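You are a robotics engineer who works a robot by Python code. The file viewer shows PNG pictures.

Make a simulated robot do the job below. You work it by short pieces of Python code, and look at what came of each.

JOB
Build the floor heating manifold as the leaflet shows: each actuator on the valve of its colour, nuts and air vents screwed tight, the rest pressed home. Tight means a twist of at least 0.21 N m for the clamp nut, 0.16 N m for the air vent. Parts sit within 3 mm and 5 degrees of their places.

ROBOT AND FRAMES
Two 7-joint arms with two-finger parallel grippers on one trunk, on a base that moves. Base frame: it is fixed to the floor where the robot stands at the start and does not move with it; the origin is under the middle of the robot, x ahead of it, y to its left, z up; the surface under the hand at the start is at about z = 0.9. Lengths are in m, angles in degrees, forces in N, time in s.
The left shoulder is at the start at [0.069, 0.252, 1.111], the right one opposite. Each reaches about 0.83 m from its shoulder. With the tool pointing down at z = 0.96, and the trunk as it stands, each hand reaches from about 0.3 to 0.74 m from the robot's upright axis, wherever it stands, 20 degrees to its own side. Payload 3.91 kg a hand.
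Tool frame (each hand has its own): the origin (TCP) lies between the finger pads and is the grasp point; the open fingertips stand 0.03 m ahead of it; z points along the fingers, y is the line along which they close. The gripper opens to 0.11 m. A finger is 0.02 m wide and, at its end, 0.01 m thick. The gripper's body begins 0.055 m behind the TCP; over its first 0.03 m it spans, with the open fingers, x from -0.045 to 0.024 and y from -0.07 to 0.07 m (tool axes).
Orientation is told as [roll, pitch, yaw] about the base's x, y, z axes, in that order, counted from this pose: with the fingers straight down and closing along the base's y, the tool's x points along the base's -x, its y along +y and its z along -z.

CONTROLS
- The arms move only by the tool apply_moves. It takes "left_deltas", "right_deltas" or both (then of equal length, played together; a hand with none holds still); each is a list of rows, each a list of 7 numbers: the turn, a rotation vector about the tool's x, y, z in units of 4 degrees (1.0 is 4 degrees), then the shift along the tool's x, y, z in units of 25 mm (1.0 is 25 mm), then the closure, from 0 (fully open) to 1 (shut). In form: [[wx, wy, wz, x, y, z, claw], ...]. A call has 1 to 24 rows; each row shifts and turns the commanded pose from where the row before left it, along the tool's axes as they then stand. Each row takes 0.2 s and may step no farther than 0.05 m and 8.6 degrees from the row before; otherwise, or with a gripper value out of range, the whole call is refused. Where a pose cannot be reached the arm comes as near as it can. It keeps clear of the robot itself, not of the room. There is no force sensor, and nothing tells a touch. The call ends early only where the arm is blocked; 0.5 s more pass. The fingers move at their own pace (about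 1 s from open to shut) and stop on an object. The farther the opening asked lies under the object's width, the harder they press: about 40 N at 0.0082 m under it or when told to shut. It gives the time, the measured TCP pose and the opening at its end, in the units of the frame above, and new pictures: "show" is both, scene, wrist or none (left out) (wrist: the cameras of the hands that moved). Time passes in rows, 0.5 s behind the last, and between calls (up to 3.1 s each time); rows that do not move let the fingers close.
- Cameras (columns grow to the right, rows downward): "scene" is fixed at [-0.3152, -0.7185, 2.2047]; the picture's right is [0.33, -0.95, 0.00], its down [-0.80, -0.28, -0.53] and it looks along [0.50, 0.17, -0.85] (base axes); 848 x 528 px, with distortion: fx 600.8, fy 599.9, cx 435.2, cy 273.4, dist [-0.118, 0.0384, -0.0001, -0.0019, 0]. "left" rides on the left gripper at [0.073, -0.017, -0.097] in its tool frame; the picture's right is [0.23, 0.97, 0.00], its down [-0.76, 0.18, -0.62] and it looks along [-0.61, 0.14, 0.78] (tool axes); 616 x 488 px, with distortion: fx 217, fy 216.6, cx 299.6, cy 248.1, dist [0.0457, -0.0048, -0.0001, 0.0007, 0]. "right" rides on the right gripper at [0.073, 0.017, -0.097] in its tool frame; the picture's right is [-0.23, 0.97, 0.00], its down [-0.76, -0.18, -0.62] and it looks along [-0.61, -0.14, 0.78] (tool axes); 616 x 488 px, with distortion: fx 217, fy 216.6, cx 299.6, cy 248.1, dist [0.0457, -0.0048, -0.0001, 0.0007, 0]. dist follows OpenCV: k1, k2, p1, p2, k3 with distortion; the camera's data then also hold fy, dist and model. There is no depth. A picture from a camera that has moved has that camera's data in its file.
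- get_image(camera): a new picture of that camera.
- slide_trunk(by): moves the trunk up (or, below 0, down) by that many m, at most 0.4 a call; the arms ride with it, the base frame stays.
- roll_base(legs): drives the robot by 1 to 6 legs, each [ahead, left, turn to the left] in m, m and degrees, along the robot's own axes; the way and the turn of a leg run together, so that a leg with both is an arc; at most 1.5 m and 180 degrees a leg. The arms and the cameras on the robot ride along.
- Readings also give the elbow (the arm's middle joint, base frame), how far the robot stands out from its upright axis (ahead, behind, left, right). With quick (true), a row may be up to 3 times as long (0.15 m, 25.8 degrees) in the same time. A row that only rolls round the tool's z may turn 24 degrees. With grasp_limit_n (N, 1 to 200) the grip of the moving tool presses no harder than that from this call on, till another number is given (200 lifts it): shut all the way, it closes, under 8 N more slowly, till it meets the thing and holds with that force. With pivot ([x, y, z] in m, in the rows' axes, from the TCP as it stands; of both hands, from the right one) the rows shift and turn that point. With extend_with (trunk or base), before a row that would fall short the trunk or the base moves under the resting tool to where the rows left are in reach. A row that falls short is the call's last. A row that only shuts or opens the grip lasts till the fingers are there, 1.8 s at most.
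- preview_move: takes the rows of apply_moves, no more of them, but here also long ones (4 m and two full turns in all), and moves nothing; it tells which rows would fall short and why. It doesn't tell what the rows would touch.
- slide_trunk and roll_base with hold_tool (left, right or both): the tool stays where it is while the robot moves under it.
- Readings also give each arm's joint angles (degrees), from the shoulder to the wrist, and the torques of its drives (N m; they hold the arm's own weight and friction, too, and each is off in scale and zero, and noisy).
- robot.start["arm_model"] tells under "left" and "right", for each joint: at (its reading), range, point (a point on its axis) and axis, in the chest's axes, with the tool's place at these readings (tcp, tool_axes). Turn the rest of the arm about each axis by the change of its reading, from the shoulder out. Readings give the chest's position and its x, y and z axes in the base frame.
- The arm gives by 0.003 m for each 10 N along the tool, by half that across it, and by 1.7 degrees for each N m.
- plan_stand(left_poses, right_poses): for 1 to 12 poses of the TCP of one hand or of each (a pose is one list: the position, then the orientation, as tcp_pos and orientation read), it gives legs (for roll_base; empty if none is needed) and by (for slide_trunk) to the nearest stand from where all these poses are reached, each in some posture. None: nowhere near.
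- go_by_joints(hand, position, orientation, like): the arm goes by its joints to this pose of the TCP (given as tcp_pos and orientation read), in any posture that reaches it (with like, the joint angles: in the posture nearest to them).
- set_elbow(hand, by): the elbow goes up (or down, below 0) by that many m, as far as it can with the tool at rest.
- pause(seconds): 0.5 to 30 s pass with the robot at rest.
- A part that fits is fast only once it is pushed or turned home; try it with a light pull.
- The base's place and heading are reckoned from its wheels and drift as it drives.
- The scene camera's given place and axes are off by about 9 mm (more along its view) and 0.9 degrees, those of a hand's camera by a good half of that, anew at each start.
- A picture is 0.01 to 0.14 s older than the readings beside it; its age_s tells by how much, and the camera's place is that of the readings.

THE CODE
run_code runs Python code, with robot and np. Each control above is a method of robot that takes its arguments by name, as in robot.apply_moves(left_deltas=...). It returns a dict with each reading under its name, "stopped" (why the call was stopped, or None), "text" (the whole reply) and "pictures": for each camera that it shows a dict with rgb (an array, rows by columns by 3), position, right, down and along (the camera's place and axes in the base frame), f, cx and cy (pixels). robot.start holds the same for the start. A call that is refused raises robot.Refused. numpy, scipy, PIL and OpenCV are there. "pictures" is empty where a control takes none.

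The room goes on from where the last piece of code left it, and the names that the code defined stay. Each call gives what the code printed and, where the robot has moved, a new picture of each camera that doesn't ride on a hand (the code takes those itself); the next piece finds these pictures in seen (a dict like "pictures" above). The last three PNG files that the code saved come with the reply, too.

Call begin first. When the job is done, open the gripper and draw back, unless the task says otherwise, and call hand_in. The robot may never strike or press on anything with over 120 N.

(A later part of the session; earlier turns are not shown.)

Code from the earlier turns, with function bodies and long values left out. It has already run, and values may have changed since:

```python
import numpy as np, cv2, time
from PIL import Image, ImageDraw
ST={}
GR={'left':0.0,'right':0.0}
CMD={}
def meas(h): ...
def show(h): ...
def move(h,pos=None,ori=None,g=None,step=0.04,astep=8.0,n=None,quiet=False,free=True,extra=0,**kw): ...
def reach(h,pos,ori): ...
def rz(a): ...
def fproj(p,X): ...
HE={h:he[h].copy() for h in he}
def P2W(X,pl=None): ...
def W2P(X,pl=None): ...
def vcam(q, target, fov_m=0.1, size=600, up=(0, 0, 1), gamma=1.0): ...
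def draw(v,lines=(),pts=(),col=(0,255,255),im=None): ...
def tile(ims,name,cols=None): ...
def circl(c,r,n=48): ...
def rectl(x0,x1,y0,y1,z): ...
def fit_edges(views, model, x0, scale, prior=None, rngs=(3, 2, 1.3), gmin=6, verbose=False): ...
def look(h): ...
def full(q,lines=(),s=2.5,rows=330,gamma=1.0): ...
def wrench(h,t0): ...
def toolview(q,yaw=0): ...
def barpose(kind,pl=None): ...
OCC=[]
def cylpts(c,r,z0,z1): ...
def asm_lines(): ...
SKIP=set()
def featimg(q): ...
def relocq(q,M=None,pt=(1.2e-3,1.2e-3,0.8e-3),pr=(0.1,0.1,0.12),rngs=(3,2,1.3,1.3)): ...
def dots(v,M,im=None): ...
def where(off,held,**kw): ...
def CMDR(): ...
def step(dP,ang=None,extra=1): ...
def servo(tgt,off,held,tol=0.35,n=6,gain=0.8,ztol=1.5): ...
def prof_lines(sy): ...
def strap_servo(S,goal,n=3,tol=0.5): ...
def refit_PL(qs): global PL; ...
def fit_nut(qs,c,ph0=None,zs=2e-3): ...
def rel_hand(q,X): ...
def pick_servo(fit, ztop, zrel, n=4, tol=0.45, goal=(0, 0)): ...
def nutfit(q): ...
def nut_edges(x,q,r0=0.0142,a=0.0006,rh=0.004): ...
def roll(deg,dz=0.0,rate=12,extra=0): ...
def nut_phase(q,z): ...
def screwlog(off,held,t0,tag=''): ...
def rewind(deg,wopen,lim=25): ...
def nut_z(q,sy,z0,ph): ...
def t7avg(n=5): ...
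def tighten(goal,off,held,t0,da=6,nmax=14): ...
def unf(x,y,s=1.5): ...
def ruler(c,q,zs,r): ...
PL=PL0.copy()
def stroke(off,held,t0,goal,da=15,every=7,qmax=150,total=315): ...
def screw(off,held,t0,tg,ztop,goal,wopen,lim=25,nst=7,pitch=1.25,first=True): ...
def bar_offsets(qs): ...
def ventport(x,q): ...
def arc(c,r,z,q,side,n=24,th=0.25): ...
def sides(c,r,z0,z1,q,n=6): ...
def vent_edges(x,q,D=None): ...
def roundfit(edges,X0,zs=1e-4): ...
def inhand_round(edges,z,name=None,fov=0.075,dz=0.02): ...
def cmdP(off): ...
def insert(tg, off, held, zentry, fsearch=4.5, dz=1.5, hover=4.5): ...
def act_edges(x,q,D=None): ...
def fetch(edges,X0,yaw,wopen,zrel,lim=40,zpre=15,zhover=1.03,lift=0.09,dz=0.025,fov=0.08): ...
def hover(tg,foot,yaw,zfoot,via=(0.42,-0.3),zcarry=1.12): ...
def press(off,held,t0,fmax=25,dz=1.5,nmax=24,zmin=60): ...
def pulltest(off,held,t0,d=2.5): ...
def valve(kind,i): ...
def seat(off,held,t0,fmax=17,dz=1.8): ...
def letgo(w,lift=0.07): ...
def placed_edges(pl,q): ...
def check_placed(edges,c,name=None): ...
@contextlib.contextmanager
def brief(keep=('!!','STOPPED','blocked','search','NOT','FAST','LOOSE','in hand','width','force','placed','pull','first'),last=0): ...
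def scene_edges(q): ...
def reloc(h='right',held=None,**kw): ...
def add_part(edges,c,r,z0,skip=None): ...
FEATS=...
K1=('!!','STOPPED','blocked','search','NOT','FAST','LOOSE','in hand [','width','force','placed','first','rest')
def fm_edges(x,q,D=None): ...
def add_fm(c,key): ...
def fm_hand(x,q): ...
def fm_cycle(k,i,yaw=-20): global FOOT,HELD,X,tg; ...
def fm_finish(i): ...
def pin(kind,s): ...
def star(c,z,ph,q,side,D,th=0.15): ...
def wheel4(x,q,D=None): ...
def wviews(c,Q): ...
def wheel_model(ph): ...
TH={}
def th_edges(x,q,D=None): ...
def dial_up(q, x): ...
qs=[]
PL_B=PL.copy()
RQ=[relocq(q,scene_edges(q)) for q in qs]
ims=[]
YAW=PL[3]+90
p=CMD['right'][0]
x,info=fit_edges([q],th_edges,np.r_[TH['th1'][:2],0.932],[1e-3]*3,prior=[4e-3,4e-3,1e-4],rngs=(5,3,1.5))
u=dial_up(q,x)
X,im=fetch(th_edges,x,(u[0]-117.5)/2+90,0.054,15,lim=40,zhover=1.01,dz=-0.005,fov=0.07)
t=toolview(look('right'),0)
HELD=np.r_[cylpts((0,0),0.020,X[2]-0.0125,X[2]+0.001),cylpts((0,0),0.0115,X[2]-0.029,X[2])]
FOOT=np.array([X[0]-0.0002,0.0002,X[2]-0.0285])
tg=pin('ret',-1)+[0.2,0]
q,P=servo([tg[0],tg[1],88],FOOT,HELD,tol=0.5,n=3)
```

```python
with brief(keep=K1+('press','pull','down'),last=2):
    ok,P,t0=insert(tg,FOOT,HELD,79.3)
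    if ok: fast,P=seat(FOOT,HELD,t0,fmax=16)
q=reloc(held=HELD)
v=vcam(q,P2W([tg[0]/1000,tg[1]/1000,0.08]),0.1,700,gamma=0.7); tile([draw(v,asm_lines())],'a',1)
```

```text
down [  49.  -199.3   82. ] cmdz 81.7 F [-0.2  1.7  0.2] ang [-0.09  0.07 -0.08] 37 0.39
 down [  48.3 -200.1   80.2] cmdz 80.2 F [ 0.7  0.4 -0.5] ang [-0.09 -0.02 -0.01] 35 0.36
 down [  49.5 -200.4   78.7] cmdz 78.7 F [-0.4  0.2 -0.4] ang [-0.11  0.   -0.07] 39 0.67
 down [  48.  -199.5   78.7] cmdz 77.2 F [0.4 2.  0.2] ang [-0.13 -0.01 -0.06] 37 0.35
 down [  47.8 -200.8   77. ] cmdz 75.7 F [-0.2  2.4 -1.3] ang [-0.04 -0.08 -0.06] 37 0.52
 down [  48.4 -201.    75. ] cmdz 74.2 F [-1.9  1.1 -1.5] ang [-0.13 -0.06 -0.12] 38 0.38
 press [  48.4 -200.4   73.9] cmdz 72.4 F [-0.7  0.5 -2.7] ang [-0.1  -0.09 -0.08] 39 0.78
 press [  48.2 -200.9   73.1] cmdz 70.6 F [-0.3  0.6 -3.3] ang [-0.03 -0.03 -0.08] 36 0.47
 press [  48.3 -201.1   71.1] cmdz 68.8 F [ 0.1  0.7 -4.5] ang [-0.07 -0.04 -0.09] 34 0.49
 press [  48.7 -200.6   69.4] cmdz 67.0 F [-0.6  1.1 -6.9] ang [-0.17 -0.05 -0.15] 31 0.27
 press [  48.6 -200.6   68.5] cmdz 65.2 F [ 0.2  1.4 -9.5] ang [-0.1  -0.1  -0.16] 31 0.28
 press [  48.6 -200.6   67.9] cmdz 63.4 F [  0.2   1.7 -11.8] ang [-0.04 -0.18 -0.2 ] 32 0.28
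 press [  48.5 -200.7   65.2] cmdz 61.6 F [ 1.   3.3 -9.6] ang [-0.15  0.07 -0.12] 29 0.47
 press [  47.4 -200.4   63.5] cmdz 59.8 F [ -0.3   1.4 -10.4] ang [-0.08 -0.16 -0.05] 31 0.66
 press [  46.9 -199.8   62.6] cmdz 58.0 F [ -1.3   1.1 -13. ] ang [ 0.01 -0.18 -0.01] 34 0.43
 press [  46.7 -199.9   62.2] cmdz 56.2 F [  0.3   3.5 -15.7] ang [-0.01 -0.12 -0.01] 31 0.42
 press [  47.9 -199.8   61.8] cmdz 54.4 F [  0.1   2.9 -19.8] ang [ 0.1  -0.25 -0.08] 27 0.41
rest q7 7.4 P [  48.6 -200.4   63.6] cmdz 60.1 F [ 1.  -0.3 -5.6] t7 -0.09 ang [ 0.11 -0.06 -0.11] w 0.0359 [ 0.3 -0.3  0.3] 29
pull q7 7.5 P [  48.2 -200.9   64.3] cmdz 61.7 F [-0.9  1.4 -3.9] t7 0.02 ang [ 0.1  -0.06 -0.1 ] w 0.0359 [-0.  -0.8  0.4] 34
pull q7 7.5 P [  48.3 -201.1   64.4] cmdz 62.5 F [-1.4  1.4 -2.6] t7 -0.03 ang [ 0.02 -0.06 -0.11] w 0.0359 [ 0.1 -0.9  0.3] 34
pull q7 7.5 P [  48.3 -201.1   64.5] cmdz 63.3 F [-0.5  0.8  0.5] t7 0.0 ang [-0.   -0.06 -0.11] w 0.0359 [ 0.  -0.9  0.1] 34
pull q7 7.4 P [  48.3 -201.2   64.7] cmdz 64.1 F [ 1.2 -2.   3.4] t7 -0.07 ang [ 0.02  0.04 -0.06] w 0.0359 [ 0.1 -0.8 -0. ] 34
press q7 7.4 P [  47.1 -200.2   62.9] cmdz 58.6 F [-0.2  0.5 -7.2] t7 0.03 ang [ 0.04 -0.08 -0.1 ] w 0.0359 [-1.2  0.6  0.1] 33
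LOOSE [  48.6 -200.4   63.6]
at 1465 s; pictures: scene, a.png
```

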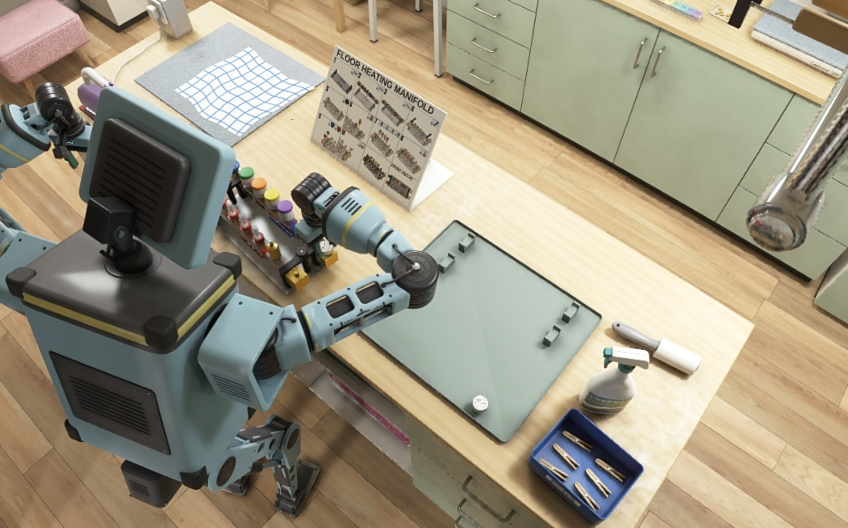

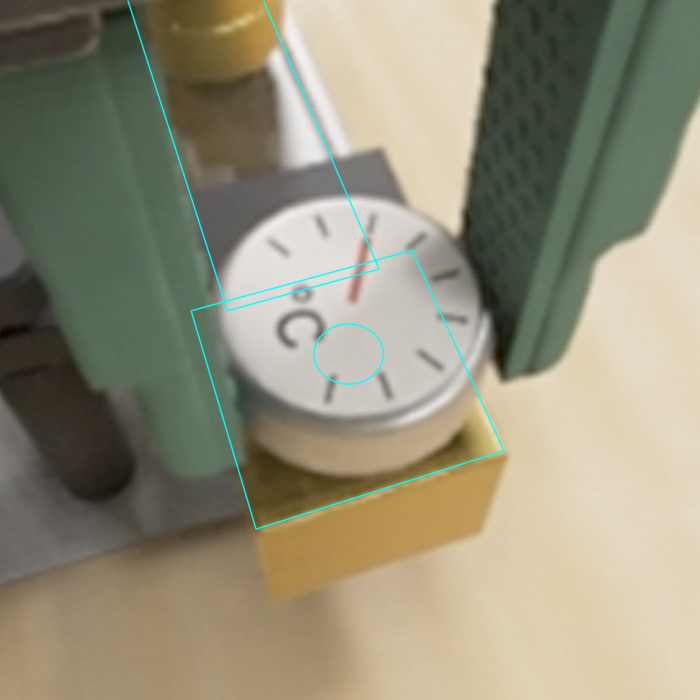

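```python
def imshift(qa,qb,Pw,half=9):
    # image shift of small patches at the world points Pw, turned into a vertical travel of the hand (mm)
    out=[]
    for P in Pw:
        uv=fproj(qa,P)[0]; dz=fproj(qa,P-[0,0,0.001])[0]-uv
        u,v=np.round(uv).astype(int); A=qa['rgb'].astype(np.float32).mean(2); B=qb['rgb'].astype(np.float32).mean(2)
        T=A[v-half:v+half+1,u-half:u+half+1]; best=[]
        for d in np.arange(-5,5.01,0.1):
            W=cv2.getRectSubPix(B,(2*half+1,2*half+1),(float(u+dz[0]*d),float(v+dz[1]*d))); best.append((np.corrcoef(T.ravel(),W.ravel())[0,1],d))
        c,d=max(best); out.append((round(float(d),1),round(float(c),2)))
    return out
def state(z,tag):
    step([0,0,z-cmdP(FOOT)[2]]); q=look('right'); F=wrench('right',t0)[:3]@rz(PL[3]); print(tag,'cmdz',z,'F',F.round(1),'meas z',round(W2P(meas('right')[0])[2]*1000+FOOT[2]*1000,1)); return q
pts=[P2W(p,barpose('flow')) for p in([0.0195,-0.2159,0],[0.0195,-0.1761,0],[-0.0195,-0.2159,0])]+[P2W([0,-0.165,0.0872]),P2W([0.0195,-0.2159,0],barpose('ret'))]
qa=state(58.5,'press'); qb=state(55,'press'); qc=state(52,'press'); qd=state(60,'rest'); qe=state(63.2,'pull'); qf=state(64.3,'pull'); qg=state(56,'press'); step([0,0,5.5])
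for n,q in (('55',qb),('52',qc),('60',qd),('63.2',qe),('64.3',qf),('56',qg)): print(n,imshift(qa,q,pts))
print(inhand_round(th_edges,X[2],dz=-0.005,fov=0.07)[0])
```

```text
press cmdz 58.5 F [ 0.8  1.6 -8. ] meas z 65.0
press cmdz 55 F [  1.5   4.7 -15.9] meas z 65.0
press cmdz 52 F [  2.    6.  -23.5] meas z 64.9
rest cmdz 60 F [ 3.1  3.2 -9.8] meas z 65.0
pull cmdz 63.2 F [ 2.5  3.3 -2.3] meas z 65.0
pull cmdz 64.3 F [2.5 2.6 0.2] meas z 65.0
press cmdz 56 F [ -0.1   4.5 -14.2] meas z 65.0
55 [(-0.1, 0.98), (-0.2, 1.0), (-0.1, 0.99), (-0.1, 1.0), (0.1, 1.0)]
52 [(-0.2, 0.96), (-0.2, 1.0), (-0.2, 0.99), (-0.1, 1.0), (0.1, 1.0)]
60 [(-0.0, 0.99), (0.1, 1.0), (-0.0, 0.99), (-0.0, 1.0), (-0.1, 1.0)]
63.2 [(0.2, 0.99), (0.2, 1.0), (0.2, 0.97), (0.1, 0.99), (-0.1, 1.0)]
64.3 [(0.2, 0.99), (0.2, 1.0), (0.3, 0.96), (0.1, 0.99), (-0.1, 1.0)]
56 [(-0.1, 0.97), (-0.2, 1.0), (-0.3, 0.99), (-0.1, 1.0), (0.1, 1.0)]
in hand [ -0.43   0.15 -12.77] {'n': 38, 'med': 0.35} with tilt [  1.04   0.01 -14.55] 4.14 {'n': 38, 'med': 0.16}
[-0.0004  0.0002 -0.0128]
at 1469 s; pictures: scene
```

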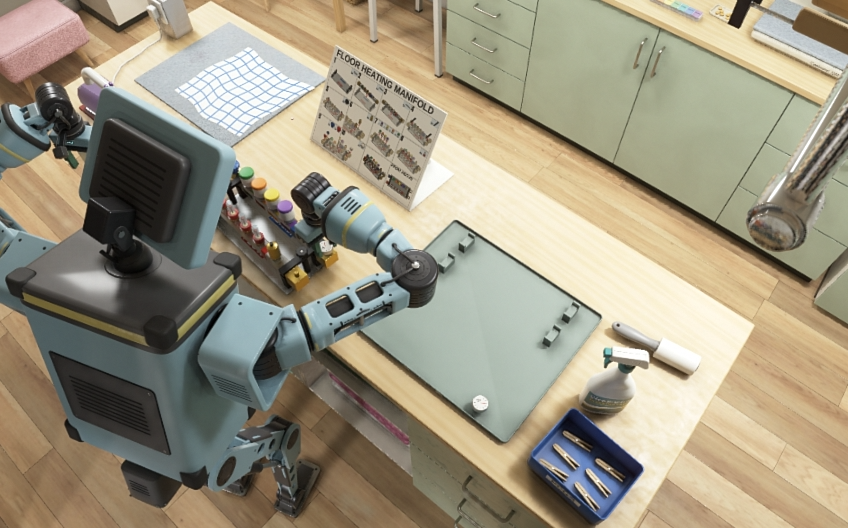

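```python
q=look('right'); t=toolview(q,0)
X0=np.array([0.00083,-0.00014,-0.01558])
v=vcam(t,X0+[0,0,-0.005],0.07,600); a=dots(v,th_edges(X0,t))
tile([im,a],'a',2)
print(dial_up(t,X0))
```

```text
(np.float64(-89.8), 567)
at 1469 s; pictures: a.png
```

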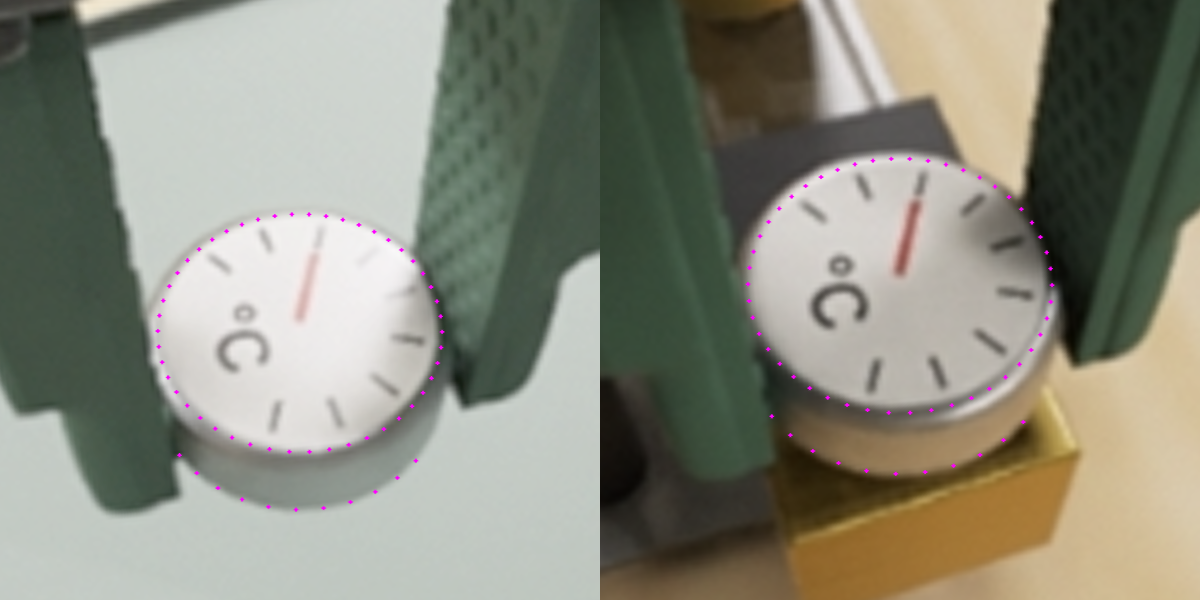

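```python
q1=state(64.5,'pull'); q2=state(65.7,'pull'); q3=state(56,'press'); step([0,0,7])
for n,q in (('64.5',q1),('65.7',q2),('56',q3)): print(n,imshift(qa,q,pts))
letgo(0.054,lift=0.07)
c=np.array([tg[0]/1000,tg[1]/1000,0.0935]); q=check_placed(th_edges,c)
ims=[dots(vcam(q,P2W(c-[0,0,0.01]),0.08,600,gamma=0.8),th_edges(P2W(c),q))]; print(dial_up(q,P2W(c)),PL[3])
# side look from farther back
GR['right']=0
move('right',P2W([0.03,-0.30,0.18]),step=0.03,quiet=True); move('right',P2W([0.03,-0.30,0.105]),step=0.025,extra=2,quiet=True)
q=reloc(); print(q['shift'],q['info'])
v=vcam(q,P2W(c-[0,0,0.015]),0.08,600,gamma=0.7); ims.append(draw(v,[P2W(circl(c,0.0171)),P2W(circl(c-[0,0,0.0285],0.0105)),P2W(rectl(-0.0195,0.0195,-0.2159,-0.1761,0),barpose('ret'))]))
ims.append(v['rgb']); tile(ims,'a',3)
```

```text
pull cmdz 64.5 F [1.2 4.5 2.2] meas z 65.0
pull cmdz 65.7 F [0.4 3.8 5.2] meas z 65.0
press cmdz 56 F [  0.6   3.1 -15.4] meas z 64.9
64.5 [(0.3, 0.97), (0.2, 1.0), (0.2, 0.93), (0.1, 0.99), (-0.1, 1.0)]
65.7 [(0.3, 0.92), (0.2, 1.0), (0.3, 0.92), (0.1, 0.99), (-0.1, 1.0)]
56 [(-0.3, 0.96), (-0.2, 1.0), (-0.4, 0.99), (-0.1, 1.0), (0.1, 1.0)]
placed at [  48.8 -200.5   95.4] {'n': 58, 'med': 0.27}
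(np.float64(-25.3), 416) -25.34219339665415
[ 0.  -0.3 -0.2] {'n': 9, 'med': 0.37, 'sd': array([1.14, 0.89, 0.66])}
at 1476 s; pictures: scene, a.png
```

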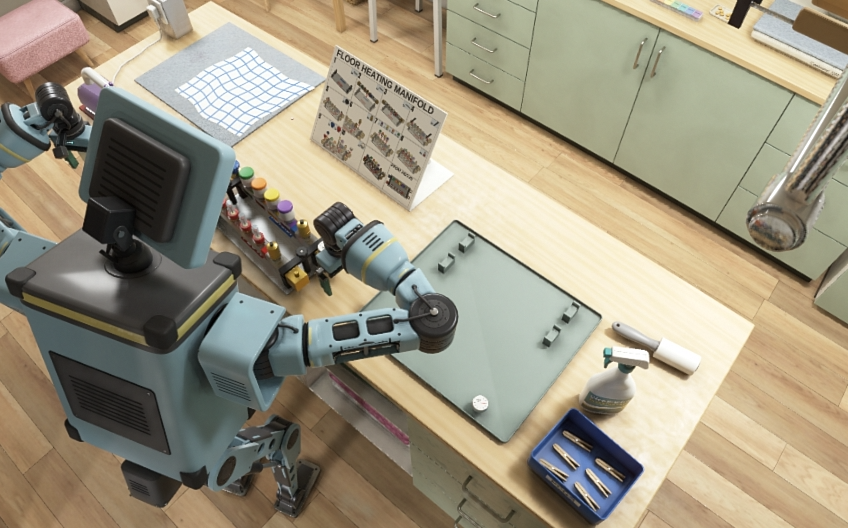

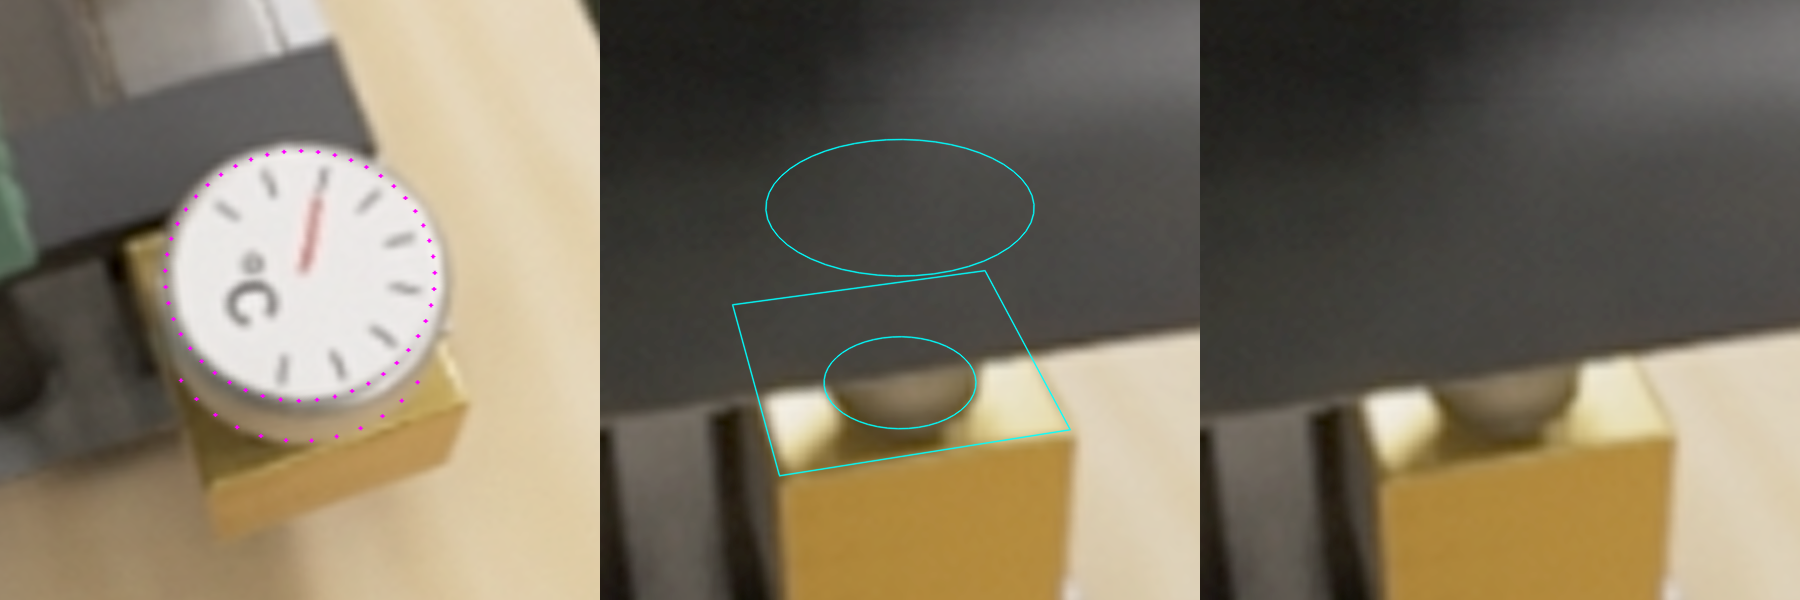

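```python
c1=c.copy()
OCC.append(np.r_[cylpts(c,0.020,0.081,0.095),cylpts(c,0.011,0.065,0.09)]); FEATS.append((th_edges,c1,len(OCC)-1)); SKIP.add(('ret',5))
p=CMD['right'][0]; move('right',[p[0],p[1],1.09],quiet=True)
move('right',[0.34,-0.45,1.08],[0,0,10],quiet=True,step=0.035)
GR['right']=1-0.054/0.11
move('right',[0.177,-0.6703,1.06],[0,0,-47],quiet=True,step=0.035)
move('right',[0.177,-0.6703,1.01],quiet=True,step=0.03,extra=2)
q=look('right'); x,info=fit_edges([q],th_edges,np.r_[TH['th2'][:2],0.932],[1e-3]*3,prior=[4e-3,4e-3,1e-4],rngs=(6,3,1.5)); u=dial_up(q,x); print(x,info,u)
fl=[rectl(-0.01,0.01,s*0.027,s*0.037,0)@rz(-47).T+[x[0],x[1],0.916] for s in(-1,1)]
v=vcam(q,x[:3],0.16,700,gamma=0.8); tile([dots(v,th_edges(x,q),draw(v,fl))],'a',1); show('right')
```

```text
[ 0.1759 -0.6703  0.932 ] {'n': 56, 'med': 0.09} (np.float64(-136.7), 364)
right pos [ 0.1773 -0.67    1.0096] ori [-0.2, 0.3, -47.0] w 0.0536 q [110.6, 122.4, -87.8, 104.6, 90.8, -92.0, 28.9] t 1482.5
at 1482 s; pictures: scene, a.png
```

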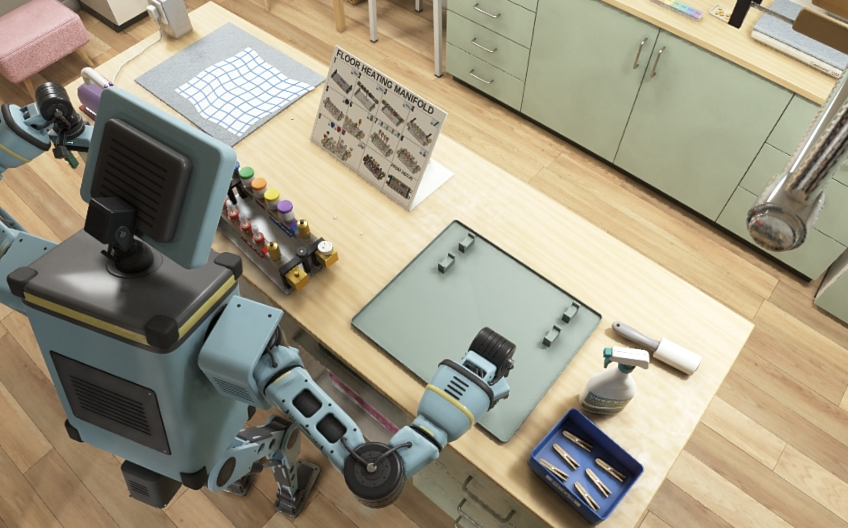

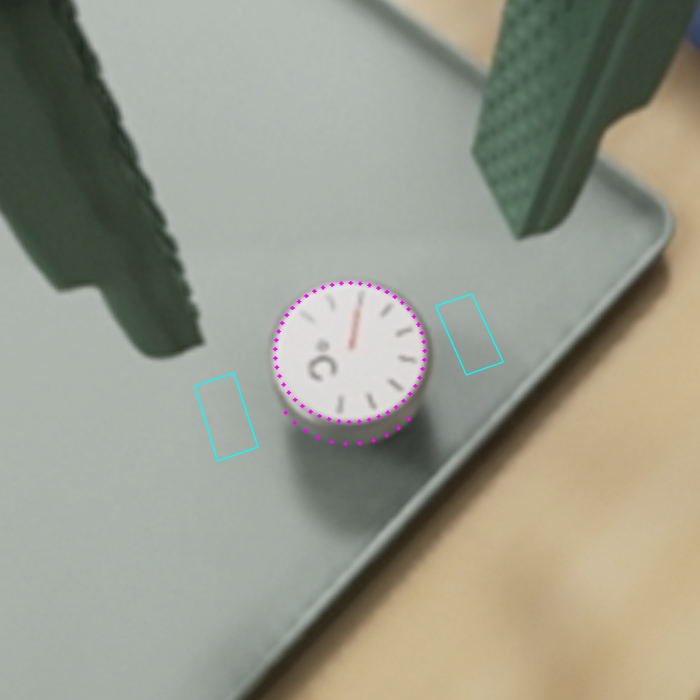

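```python
with brief(keep=K1,last=2):
    X,im=fetch(th_edges,x,-46.9,0.054,15,lim=40,zhover=1.01,dz=-0.005,fov=0.07)
t=toolview(look('right'),0); u=dial_up(t,X); print(X,u)
assert 0.0345<ST['right_gripper_width']<0.038
HELD=np.r_[cylpts((0,0),0.020,X[2]-0.0125,X[2]+0.001),cylpts((0,0),0.0115,X[2]-0.029,X[2])]
FOOT=np.array([X[0]-0.0002,0.0002,X[2]-0.0285]); tg=pin('flow',-1)+[-0.2,0]
move('right',[0.33,-0.48,1.09],[0,0,10],quiet=True,step=0.035)
hover(tg,FOOT,YAW,100,via=(0.38,-0.32),zcarry=1.10)
q,P=servo([tg[0],tg[1],88],FOOT,HELD,tol=0.5,n=3)
tile([im],'b',1); Image.fromarray(full(q,asm_lines(),2.5)).save('a.png')
```

```text
first look [ 0.1761 -0.6705  0.932 ] {'n': 58, 'med': 0.09}
force [ 0.72 -1.04 -1.6 ]
width 0.0357
in hand [  0.2    0.18 -15.17] {'n': 39, 'med': 0.1} with tilt [  0.16   0.19 -15.1 ] 0.02 {'n': 39, 'med': 0.09}
[ 0.0002  0.0002 -0.0152] (np.float64(-89.2), 263)
right tgt [ 0.3323 -0.151   1.048 ] [ 0.   0.  64.7] err [-0.5 -0.8 -3. ] [-0.   0.1 -0.1] w 0.0356 q [111  43 -81 134  97 -97  27]
 servo [ -48.2 -201.3   98.3] ang [-0.08  0.08 -0.05] [ 0.4  0.3 -0.3] 77 0.5
 servo [ -48.2 -199.3   88.9] ang [-0.1   0.06 -0.02] [ 0.1  0.3 -0.3] 72 0.33
 servo [ -48.1 -200.8   87.7] ang [-0.13  0.09 -0.03] [ 0.6  0.1 -0.4] 76 0.35
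at 1499 s; pictures: scene, b.png, a.png
```

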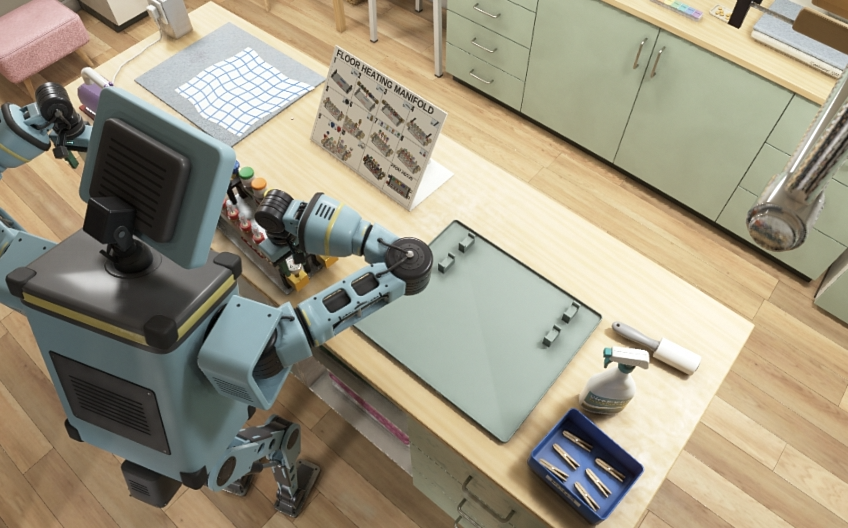

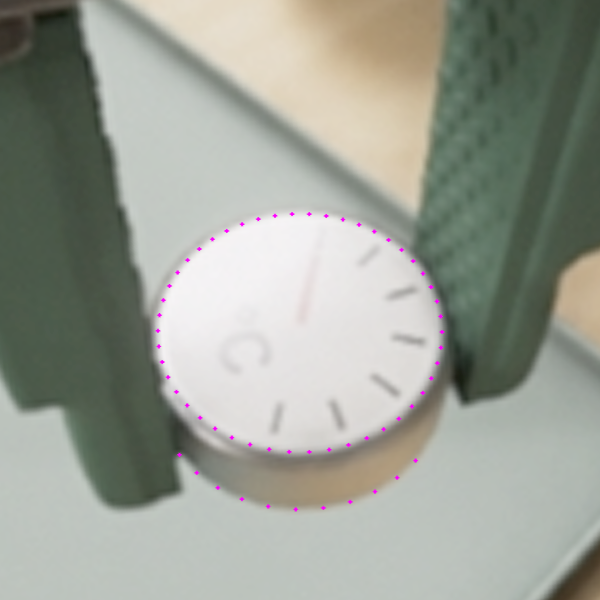

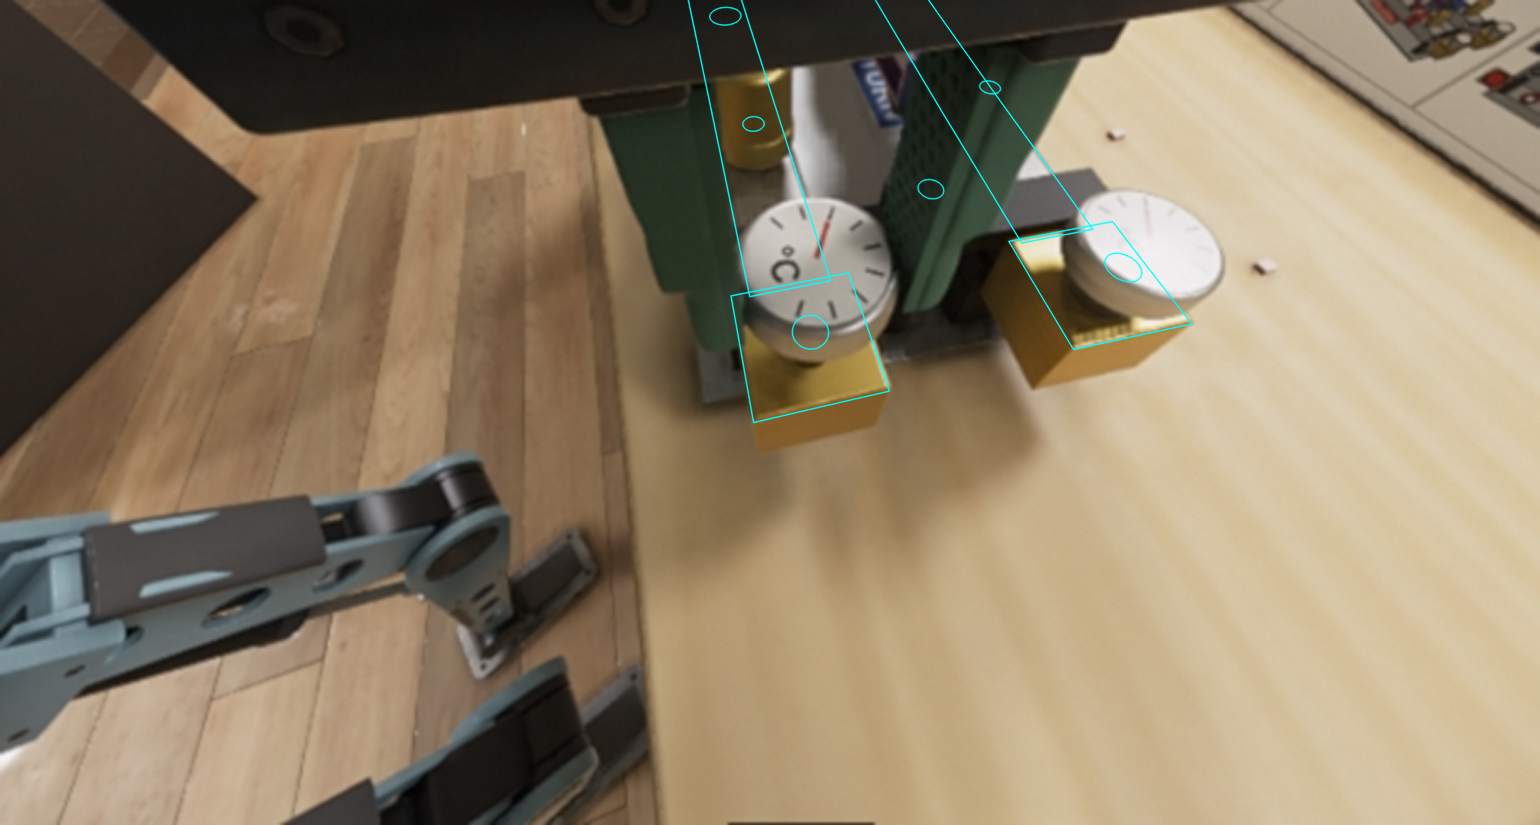

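```python
with brief(keep=K1+('press','pull','down'),last=2):
    ok,P,t0=insert(tg,FOOT,HELD,79.3)
    if ok: fast,P=seat(FOOT,HELD,t0,fmax=19)
q=reloc(held=HELD)
v=vcam(q,P2W([tg[0]/1000,tg[1]/1000,0.08]),0.1,700,gamma=0.7); tile([draw(v,asm_lines())],'a',1)
```

```text
down [ -47.5 -200.4   82.7] cmdz 81.9 F [-0.1 -2.6 -0.2] ang [-0.1   0.11  0.07] 72 0.31
 down [ -47.7 -200.8   81.1] cmdz 80.4 F [ 0.7 -0.1 -1.2] ang [-0.09  0.06  0.01] 69 0.29
 down [ -48.6 -200.1   79.3] cmdz 78.9 F [-0.9 -1.5 -0.8] ang [-0.11  0.03 -0.03] 71 0.33
 down [ -48.3 -199.9   77.8] cmdz 77.4 F [ 0.6 -1.8 -0.9] ang [-0.11  0.12  0.03] 70 0.33
 down [ -48.1 -200.3   76. ] cmdz 75.9 F [-1.9  1.4 -0.9] ang [-0.22 -0.07 -0.01] 70 0.37
 press [ -48.  -200.2   74.7] cmdz 74.1 F [-3.  -1.3 -3.4] ang [-0.14 -0.3  -0.01] 69 0.35
 press [ -47.9 -200.    73.8] cmdz 72.3 F [-2.3  1.8 -5.5] ang [-0.19 -0.17 -0.04] 69 0.34
 press [ -48.  -200.    71.4] cmdz 70.5 F [-0.4  3.1 -5.4] ang [-0.36 -0.09 -0.02] 70 0.31
 press [ -47.8 -200.1   70.6] cmdz 68.7 F [-4.3  3.8 -8.3] ang [-0.34 -0.23 -0.04] 68 0.31
 press [ -47.8 -200.1   69.9] cmdz 66.9 F [ -3.7   4.8 -10.3] ang [-0.34 -0.28 -0.01] 66 0.33
 press [ -47.7 -200.    69.1] cmdz 65.1 F [ -2.8   1.5 -11.5] ang [-0.29 -0.24 -0.  ] 65 0.39
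 press [ -47.5 -199.9   66.8] cmdz 63.3 F [ -1.6   0.9 -11.1] ang [-0.29 -0.17  0.  ] 67 0.33
 press [ -47.7 -199.9   65. ] cmdz 61.5 F [ -3.4  -1.2 -10.3] ang [-0.09 -0.3  -0.04] 66 0.31
 press [ -46.9 -199.6   64.4] cmdz 59.7 F [ -0.8  -0.6 -15.7] ang [ 0.01 -0.15 -0.  ] 68 0.3
 press [ -46.7 -199.6   64.1] cmdz 57.9 F [ -2.8  -1.6 -16.9] ang [ 0.18 -0.19  0.02] 68 0.3
 press [ -46.7 -199.5   64. ] cmdz 56.1 F [ -3.8   3.5 -21.6] ang [ 0.09 -0.22  0.01] 67 0.32
rest q7 27.1 P [ -47.7 -199.9   64.9] cmdz 62.3 F [-1.8  2.1 -6.1] t7 -0.06 ang [-0.15 -0.03 -0.04] w 0.0356 [0.7 0.9 0.9] 67
pull q7 27.0 P [ -48.  -199.9   65.2] cmdz 63.9 F [-0.9 -1.4 -3.1] t7 -0.09 ang [-0.14  0.06 -0.04] w 0.0356 [0.5 0.9 0.6] 68
pull q7 27.0 P [ -48.  -200.    65.2] cmdz 64.7 F [-1.3 -0.8 -3.4] t7 -0.02 ang [-0.14  0.06 -0.04] w 0.0356 [0.5 0.9 0.3] 68
pull q7 27.0 P [ -48.1 -200.    65.3] cmdz 65.5 F [-0.5 -1.9 -0.4] t7 -0.04 ang [-0.15  0.07 -0.04] w 0.0356 [0.4 0.9 0.1] 68
pull q7 27.0 P [ -48.2 -200.1   65.4] cmdz 66.3 F [ 0.5 -2.2  2.3] t7 -0.06 ang [-0.15  0.09 -0.04] w 0.0356 [ 0.3  0.8 -0. ] 69
pull q7 27.1 P [ -48.2 -200.1   65.4] cmdz 67.1 F [-1.9 -5.2 10.8] t7 0.01 ang [-0.06  0.02 -0.04] w 0.0356 [ 0.3  0.8 -0.3] 69
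press q7 26.9 P [ -46.7 -199.5   64.1] cmdz 59.9 F [-0.4 -0.4 -7.5] t7 -0.01 ang [-0.06 -0.05 -0.05] w 0.0356 [1.7 1.3 0.9] 65
FAST [ -47.7 -199.9   64.9]
at 1515 s; pictures: scene, a.png
```

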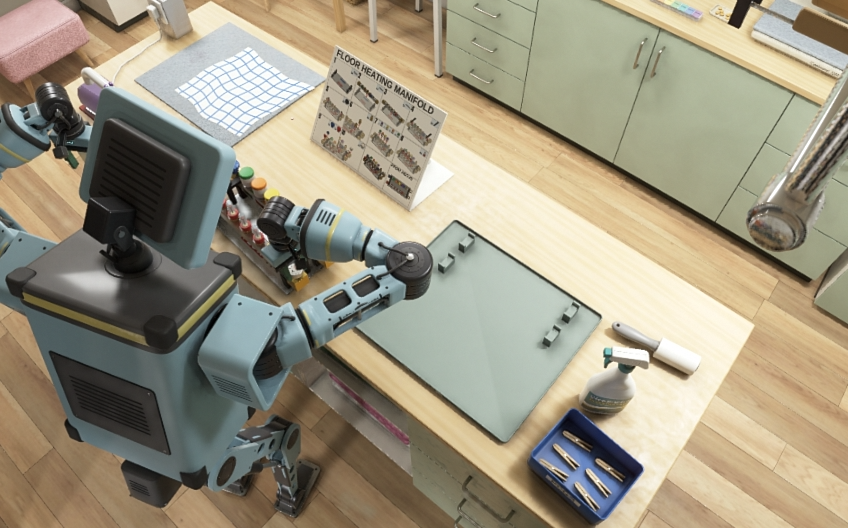

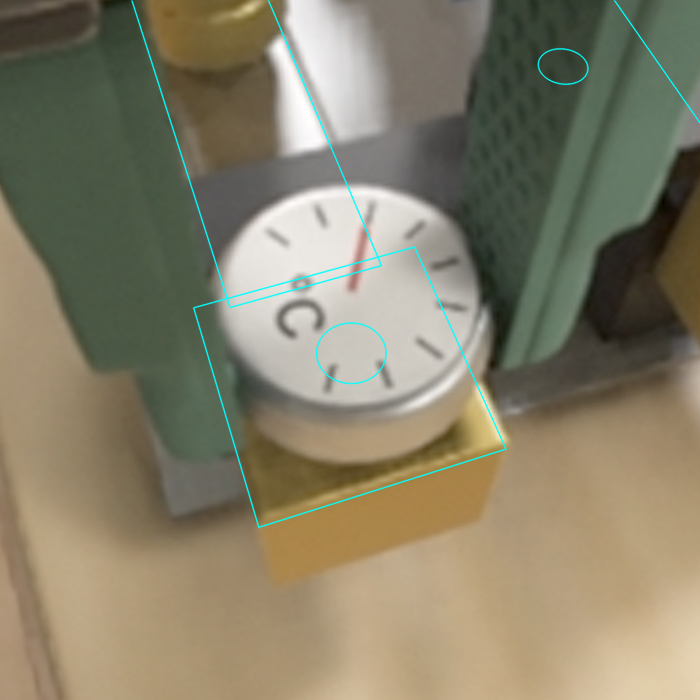

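```python
pts=[P2W(p,barpose('ret')) for p in([0.0195,-0.2159,0],[-0.0195,-0.2159,0])]+[P2W([0.0195,-0.2159,0],barpose('flow')),P2W([-0.0195,-0.2159,0],barpose('flow'))]
print(cmdP(FOOT)); qa=look('right'); print(wrench('right',t0)[:3]@rz(PL[3]),W2P(meas('right')[0])*1000+[0,0,FOOT[2]*1000]); show('right')
L=[]
for z in (60,57,54.5,52.5,57,62):
    q=state(z,'press'); L.append(q); print('   ',imshift(qa,q,pts))
t=toolview(L[-1],0)
ims=[vcam(relocq(q,scene_edges(q)),P2W([tg[0]/1000,tg[1]/1000,0.08]),0.1,600,gamma=0.7)['rgb'] for q in(qa,L[3])]+[dots(vcam(t,X+[0,0,-0.005],0.07,600),th_edges(X,t))]
tile(ims,'a',3)
```

```text
[ -48.7366 -201.4669   62.9174]
[ 0.2701 -0.7573 -2.83  ] [ -48.2097 -199.7863   65.8187]
right pos [ 0.3324 -0.1503  1.0138] ori [0.0, 0.0, 64.6] w 0.0356 q [107.0, 43.2, -83.1, 135.1, 91.0, -95.0, 27.0] t 1514.9
press cmdz 60 F [-2.3  0.7 -9.9] meas z 65.8
    [(0.2, 1.0), (0.1, 0.98), (-0.1, 0.99), (-0.2, 0.99)]
press cmdz 57 F [ -2.3   2.5 -17.5] meas z 65.8
    [(0.3, 1.0), (-0.1, 0.98), (-0.1, 1.0), (-0.2, 0.99)]
press cmdz 54.5 F [ -3.1   0.2 -22.1] meas z 65.7
    [(0.4, 1.0), (0.4, 0.99), (-0.0, 1.0), (0.1, 1.0)]
press cmdz 52.5 F [ -1.3   1.1 -26.6] meas z 65.5
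    [(0.2, 0.99), (-0.2, 0.98), (0.1, 0.99), (-0.5, 0.98)]
press cmdz 57 F [ -1.4   1.6 -15.6] meas z 65.6
    [(0.2, 1.0), (0.3, 0.99), (0.1, 1.0), (-0.2, 0.99)]
press cmdz 62 F [-2.6 -1.1 -3.5] meas z 65.6
    [(0.1, 0.99), (0.2, 0.99), (-0.0, 0.99), (-0.2, 1.0)]
at 1518 s; pictures: scene, a.png
```

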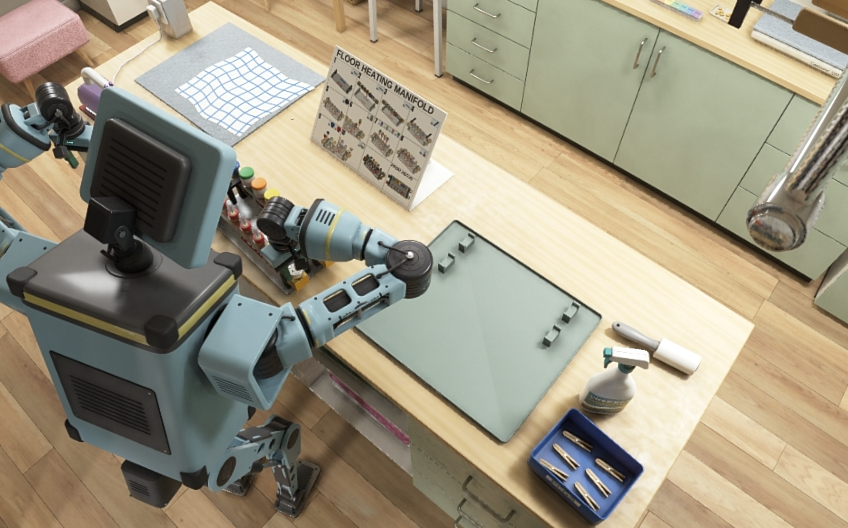

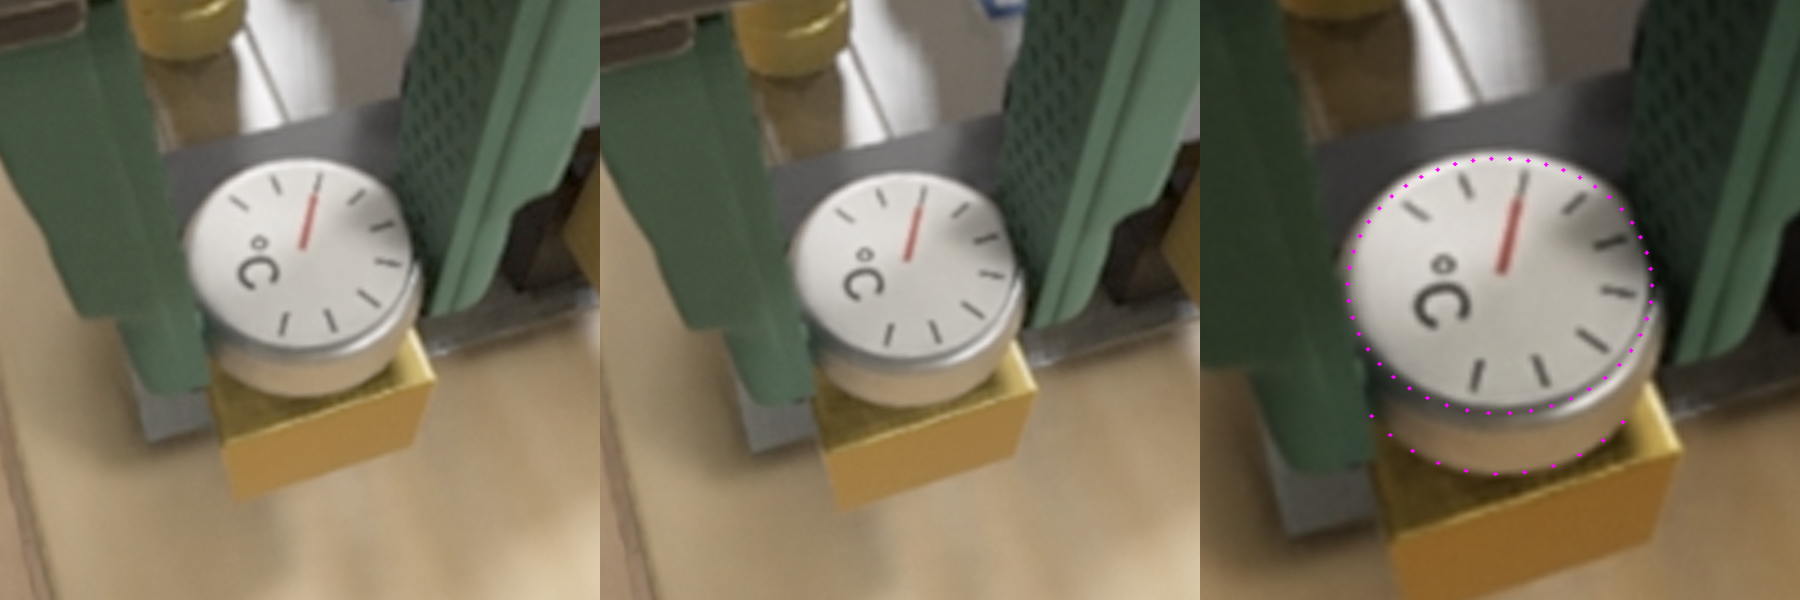

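```python
step([0,0,1.8]); letgo(0.054,lift=0.075)
c=np.array([tg[0]/1000,tg[1]/1000,0.0935]); q=check_placed(th_edges,c); print(dial_up(q,P2W(c)),PL[3])
c2=c.copy()
OCC.append(np.r_[cylpts(c,0.020,0.081,0.095),cylpts(c,0.011,0.065,0.09)]); FEATS.append((th_edges,c2,len(OCC)-1)); SKIP.add(('flow',5))
Image.fromarray(full(q,[],2.5)).save('a.png')
print(HE['right'] if 'HE' in globals() else None)
```

```text
placed at [ -47.7 -202.2   98.7] {'n': 59, 'med': 0.35}
(np.float64(-24.9), 405) -25.34219339665415
[-0.0095  0.0044  0.0101 -0.0077 -0.0015 -0.0093]
at 1520 s; pictures: scene, a.png
```

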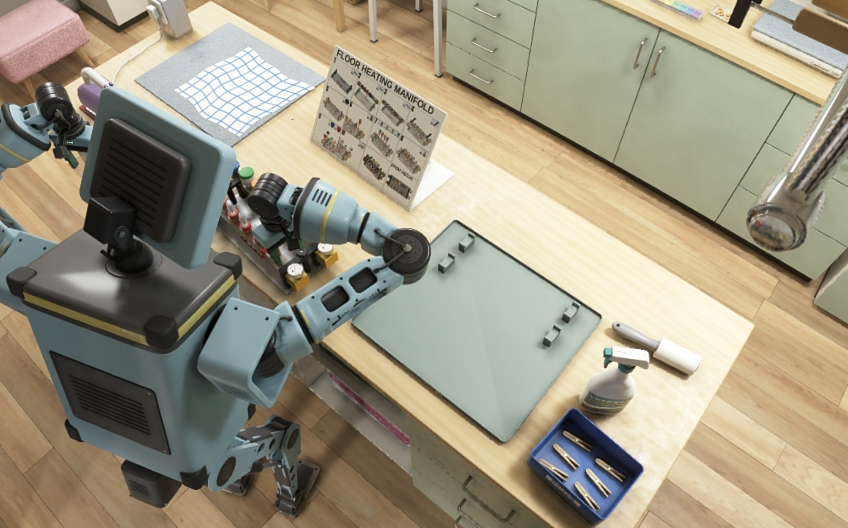

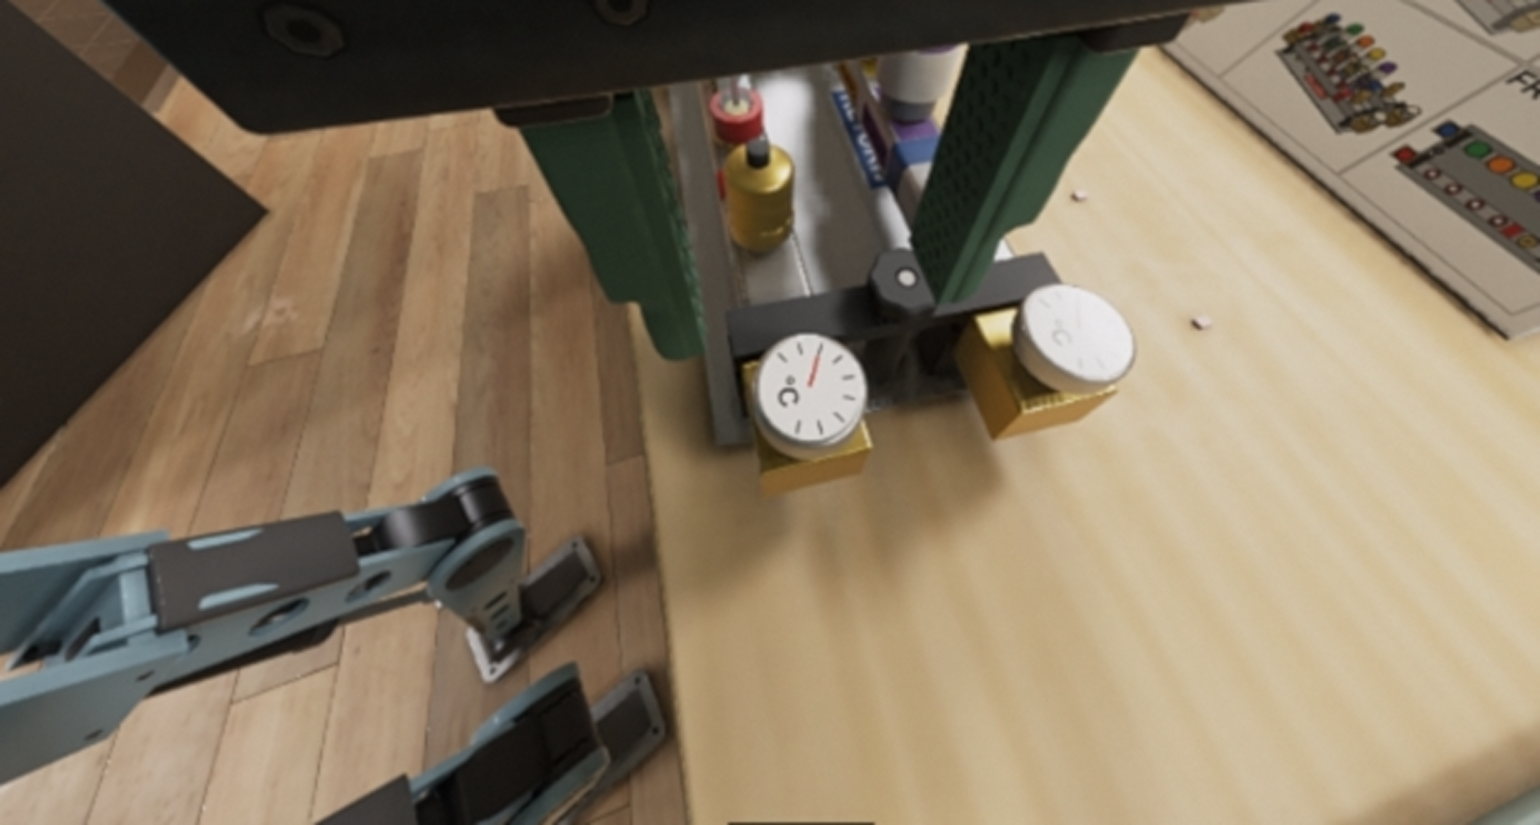

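```python
GR['right']=0
move('right',P2W([0,-0.30,0.19]),[0,0,YAW],step=0.03,quiet=True)
SV=[]
for P,pit in (([0,-0.30,0.17],-20),([0,-0.295,0.10],-35),([0,-0.29,0.08],-42)):
    ok,tx=reach('right',P2W(P),[0,pit,YAW]); print(ok,'' if ok else tx[:300])
    if ok: move('right',P2W(P),[0,pit,YAW],step=0.025,astep=6,extra=2); SV.append(look('right')); print(SV[-1]['position'])
q=SV[-1]; Image.fromarray(full(q,[],2.5)).save('a.png')
ims=[]
for q in SV[-2:]:
    for c in(c2,c1): ims.append(vcam(q,P2W(c-[0,0,0.02]),0.07,600,gamma=0.7)['rgb'])
tile(ims,'b',2)
```

```text
True 
right tgt [ 0.3331 -0.2615  1.0743] [  0.  -20.   64.7] err [0.4 1.5 0.7] [-0.2 -0.3  0. ] w 0.1099 q [105  79 -70 141 102 -80  -2]
[ 0.2757 -0.3327  1.1344]
True 
right tgt [ 0.3352 -0.257   1.0043] [  0.  -35.   64.7] err [0.7 0.7 2.1] [-0.3 -0.   0.1] w 0.1099 q [ 91  89 -77 143  92 -52 -14]
[ 0.2729 -0.3393  1.041 ]
True 
right tgt [ 0.3374 -0.2525  0.9843] [ -0.  -42.   64.7] err [0.2 0.4 1.7] [-0.1 -0.3  0.2] w 0.1099 q [ 86  91 -81 141  92 -40 -21]
[ 0.2732 -0.339   1.0071]
at 1525 s; pictures: scene, a.png, b.png
```

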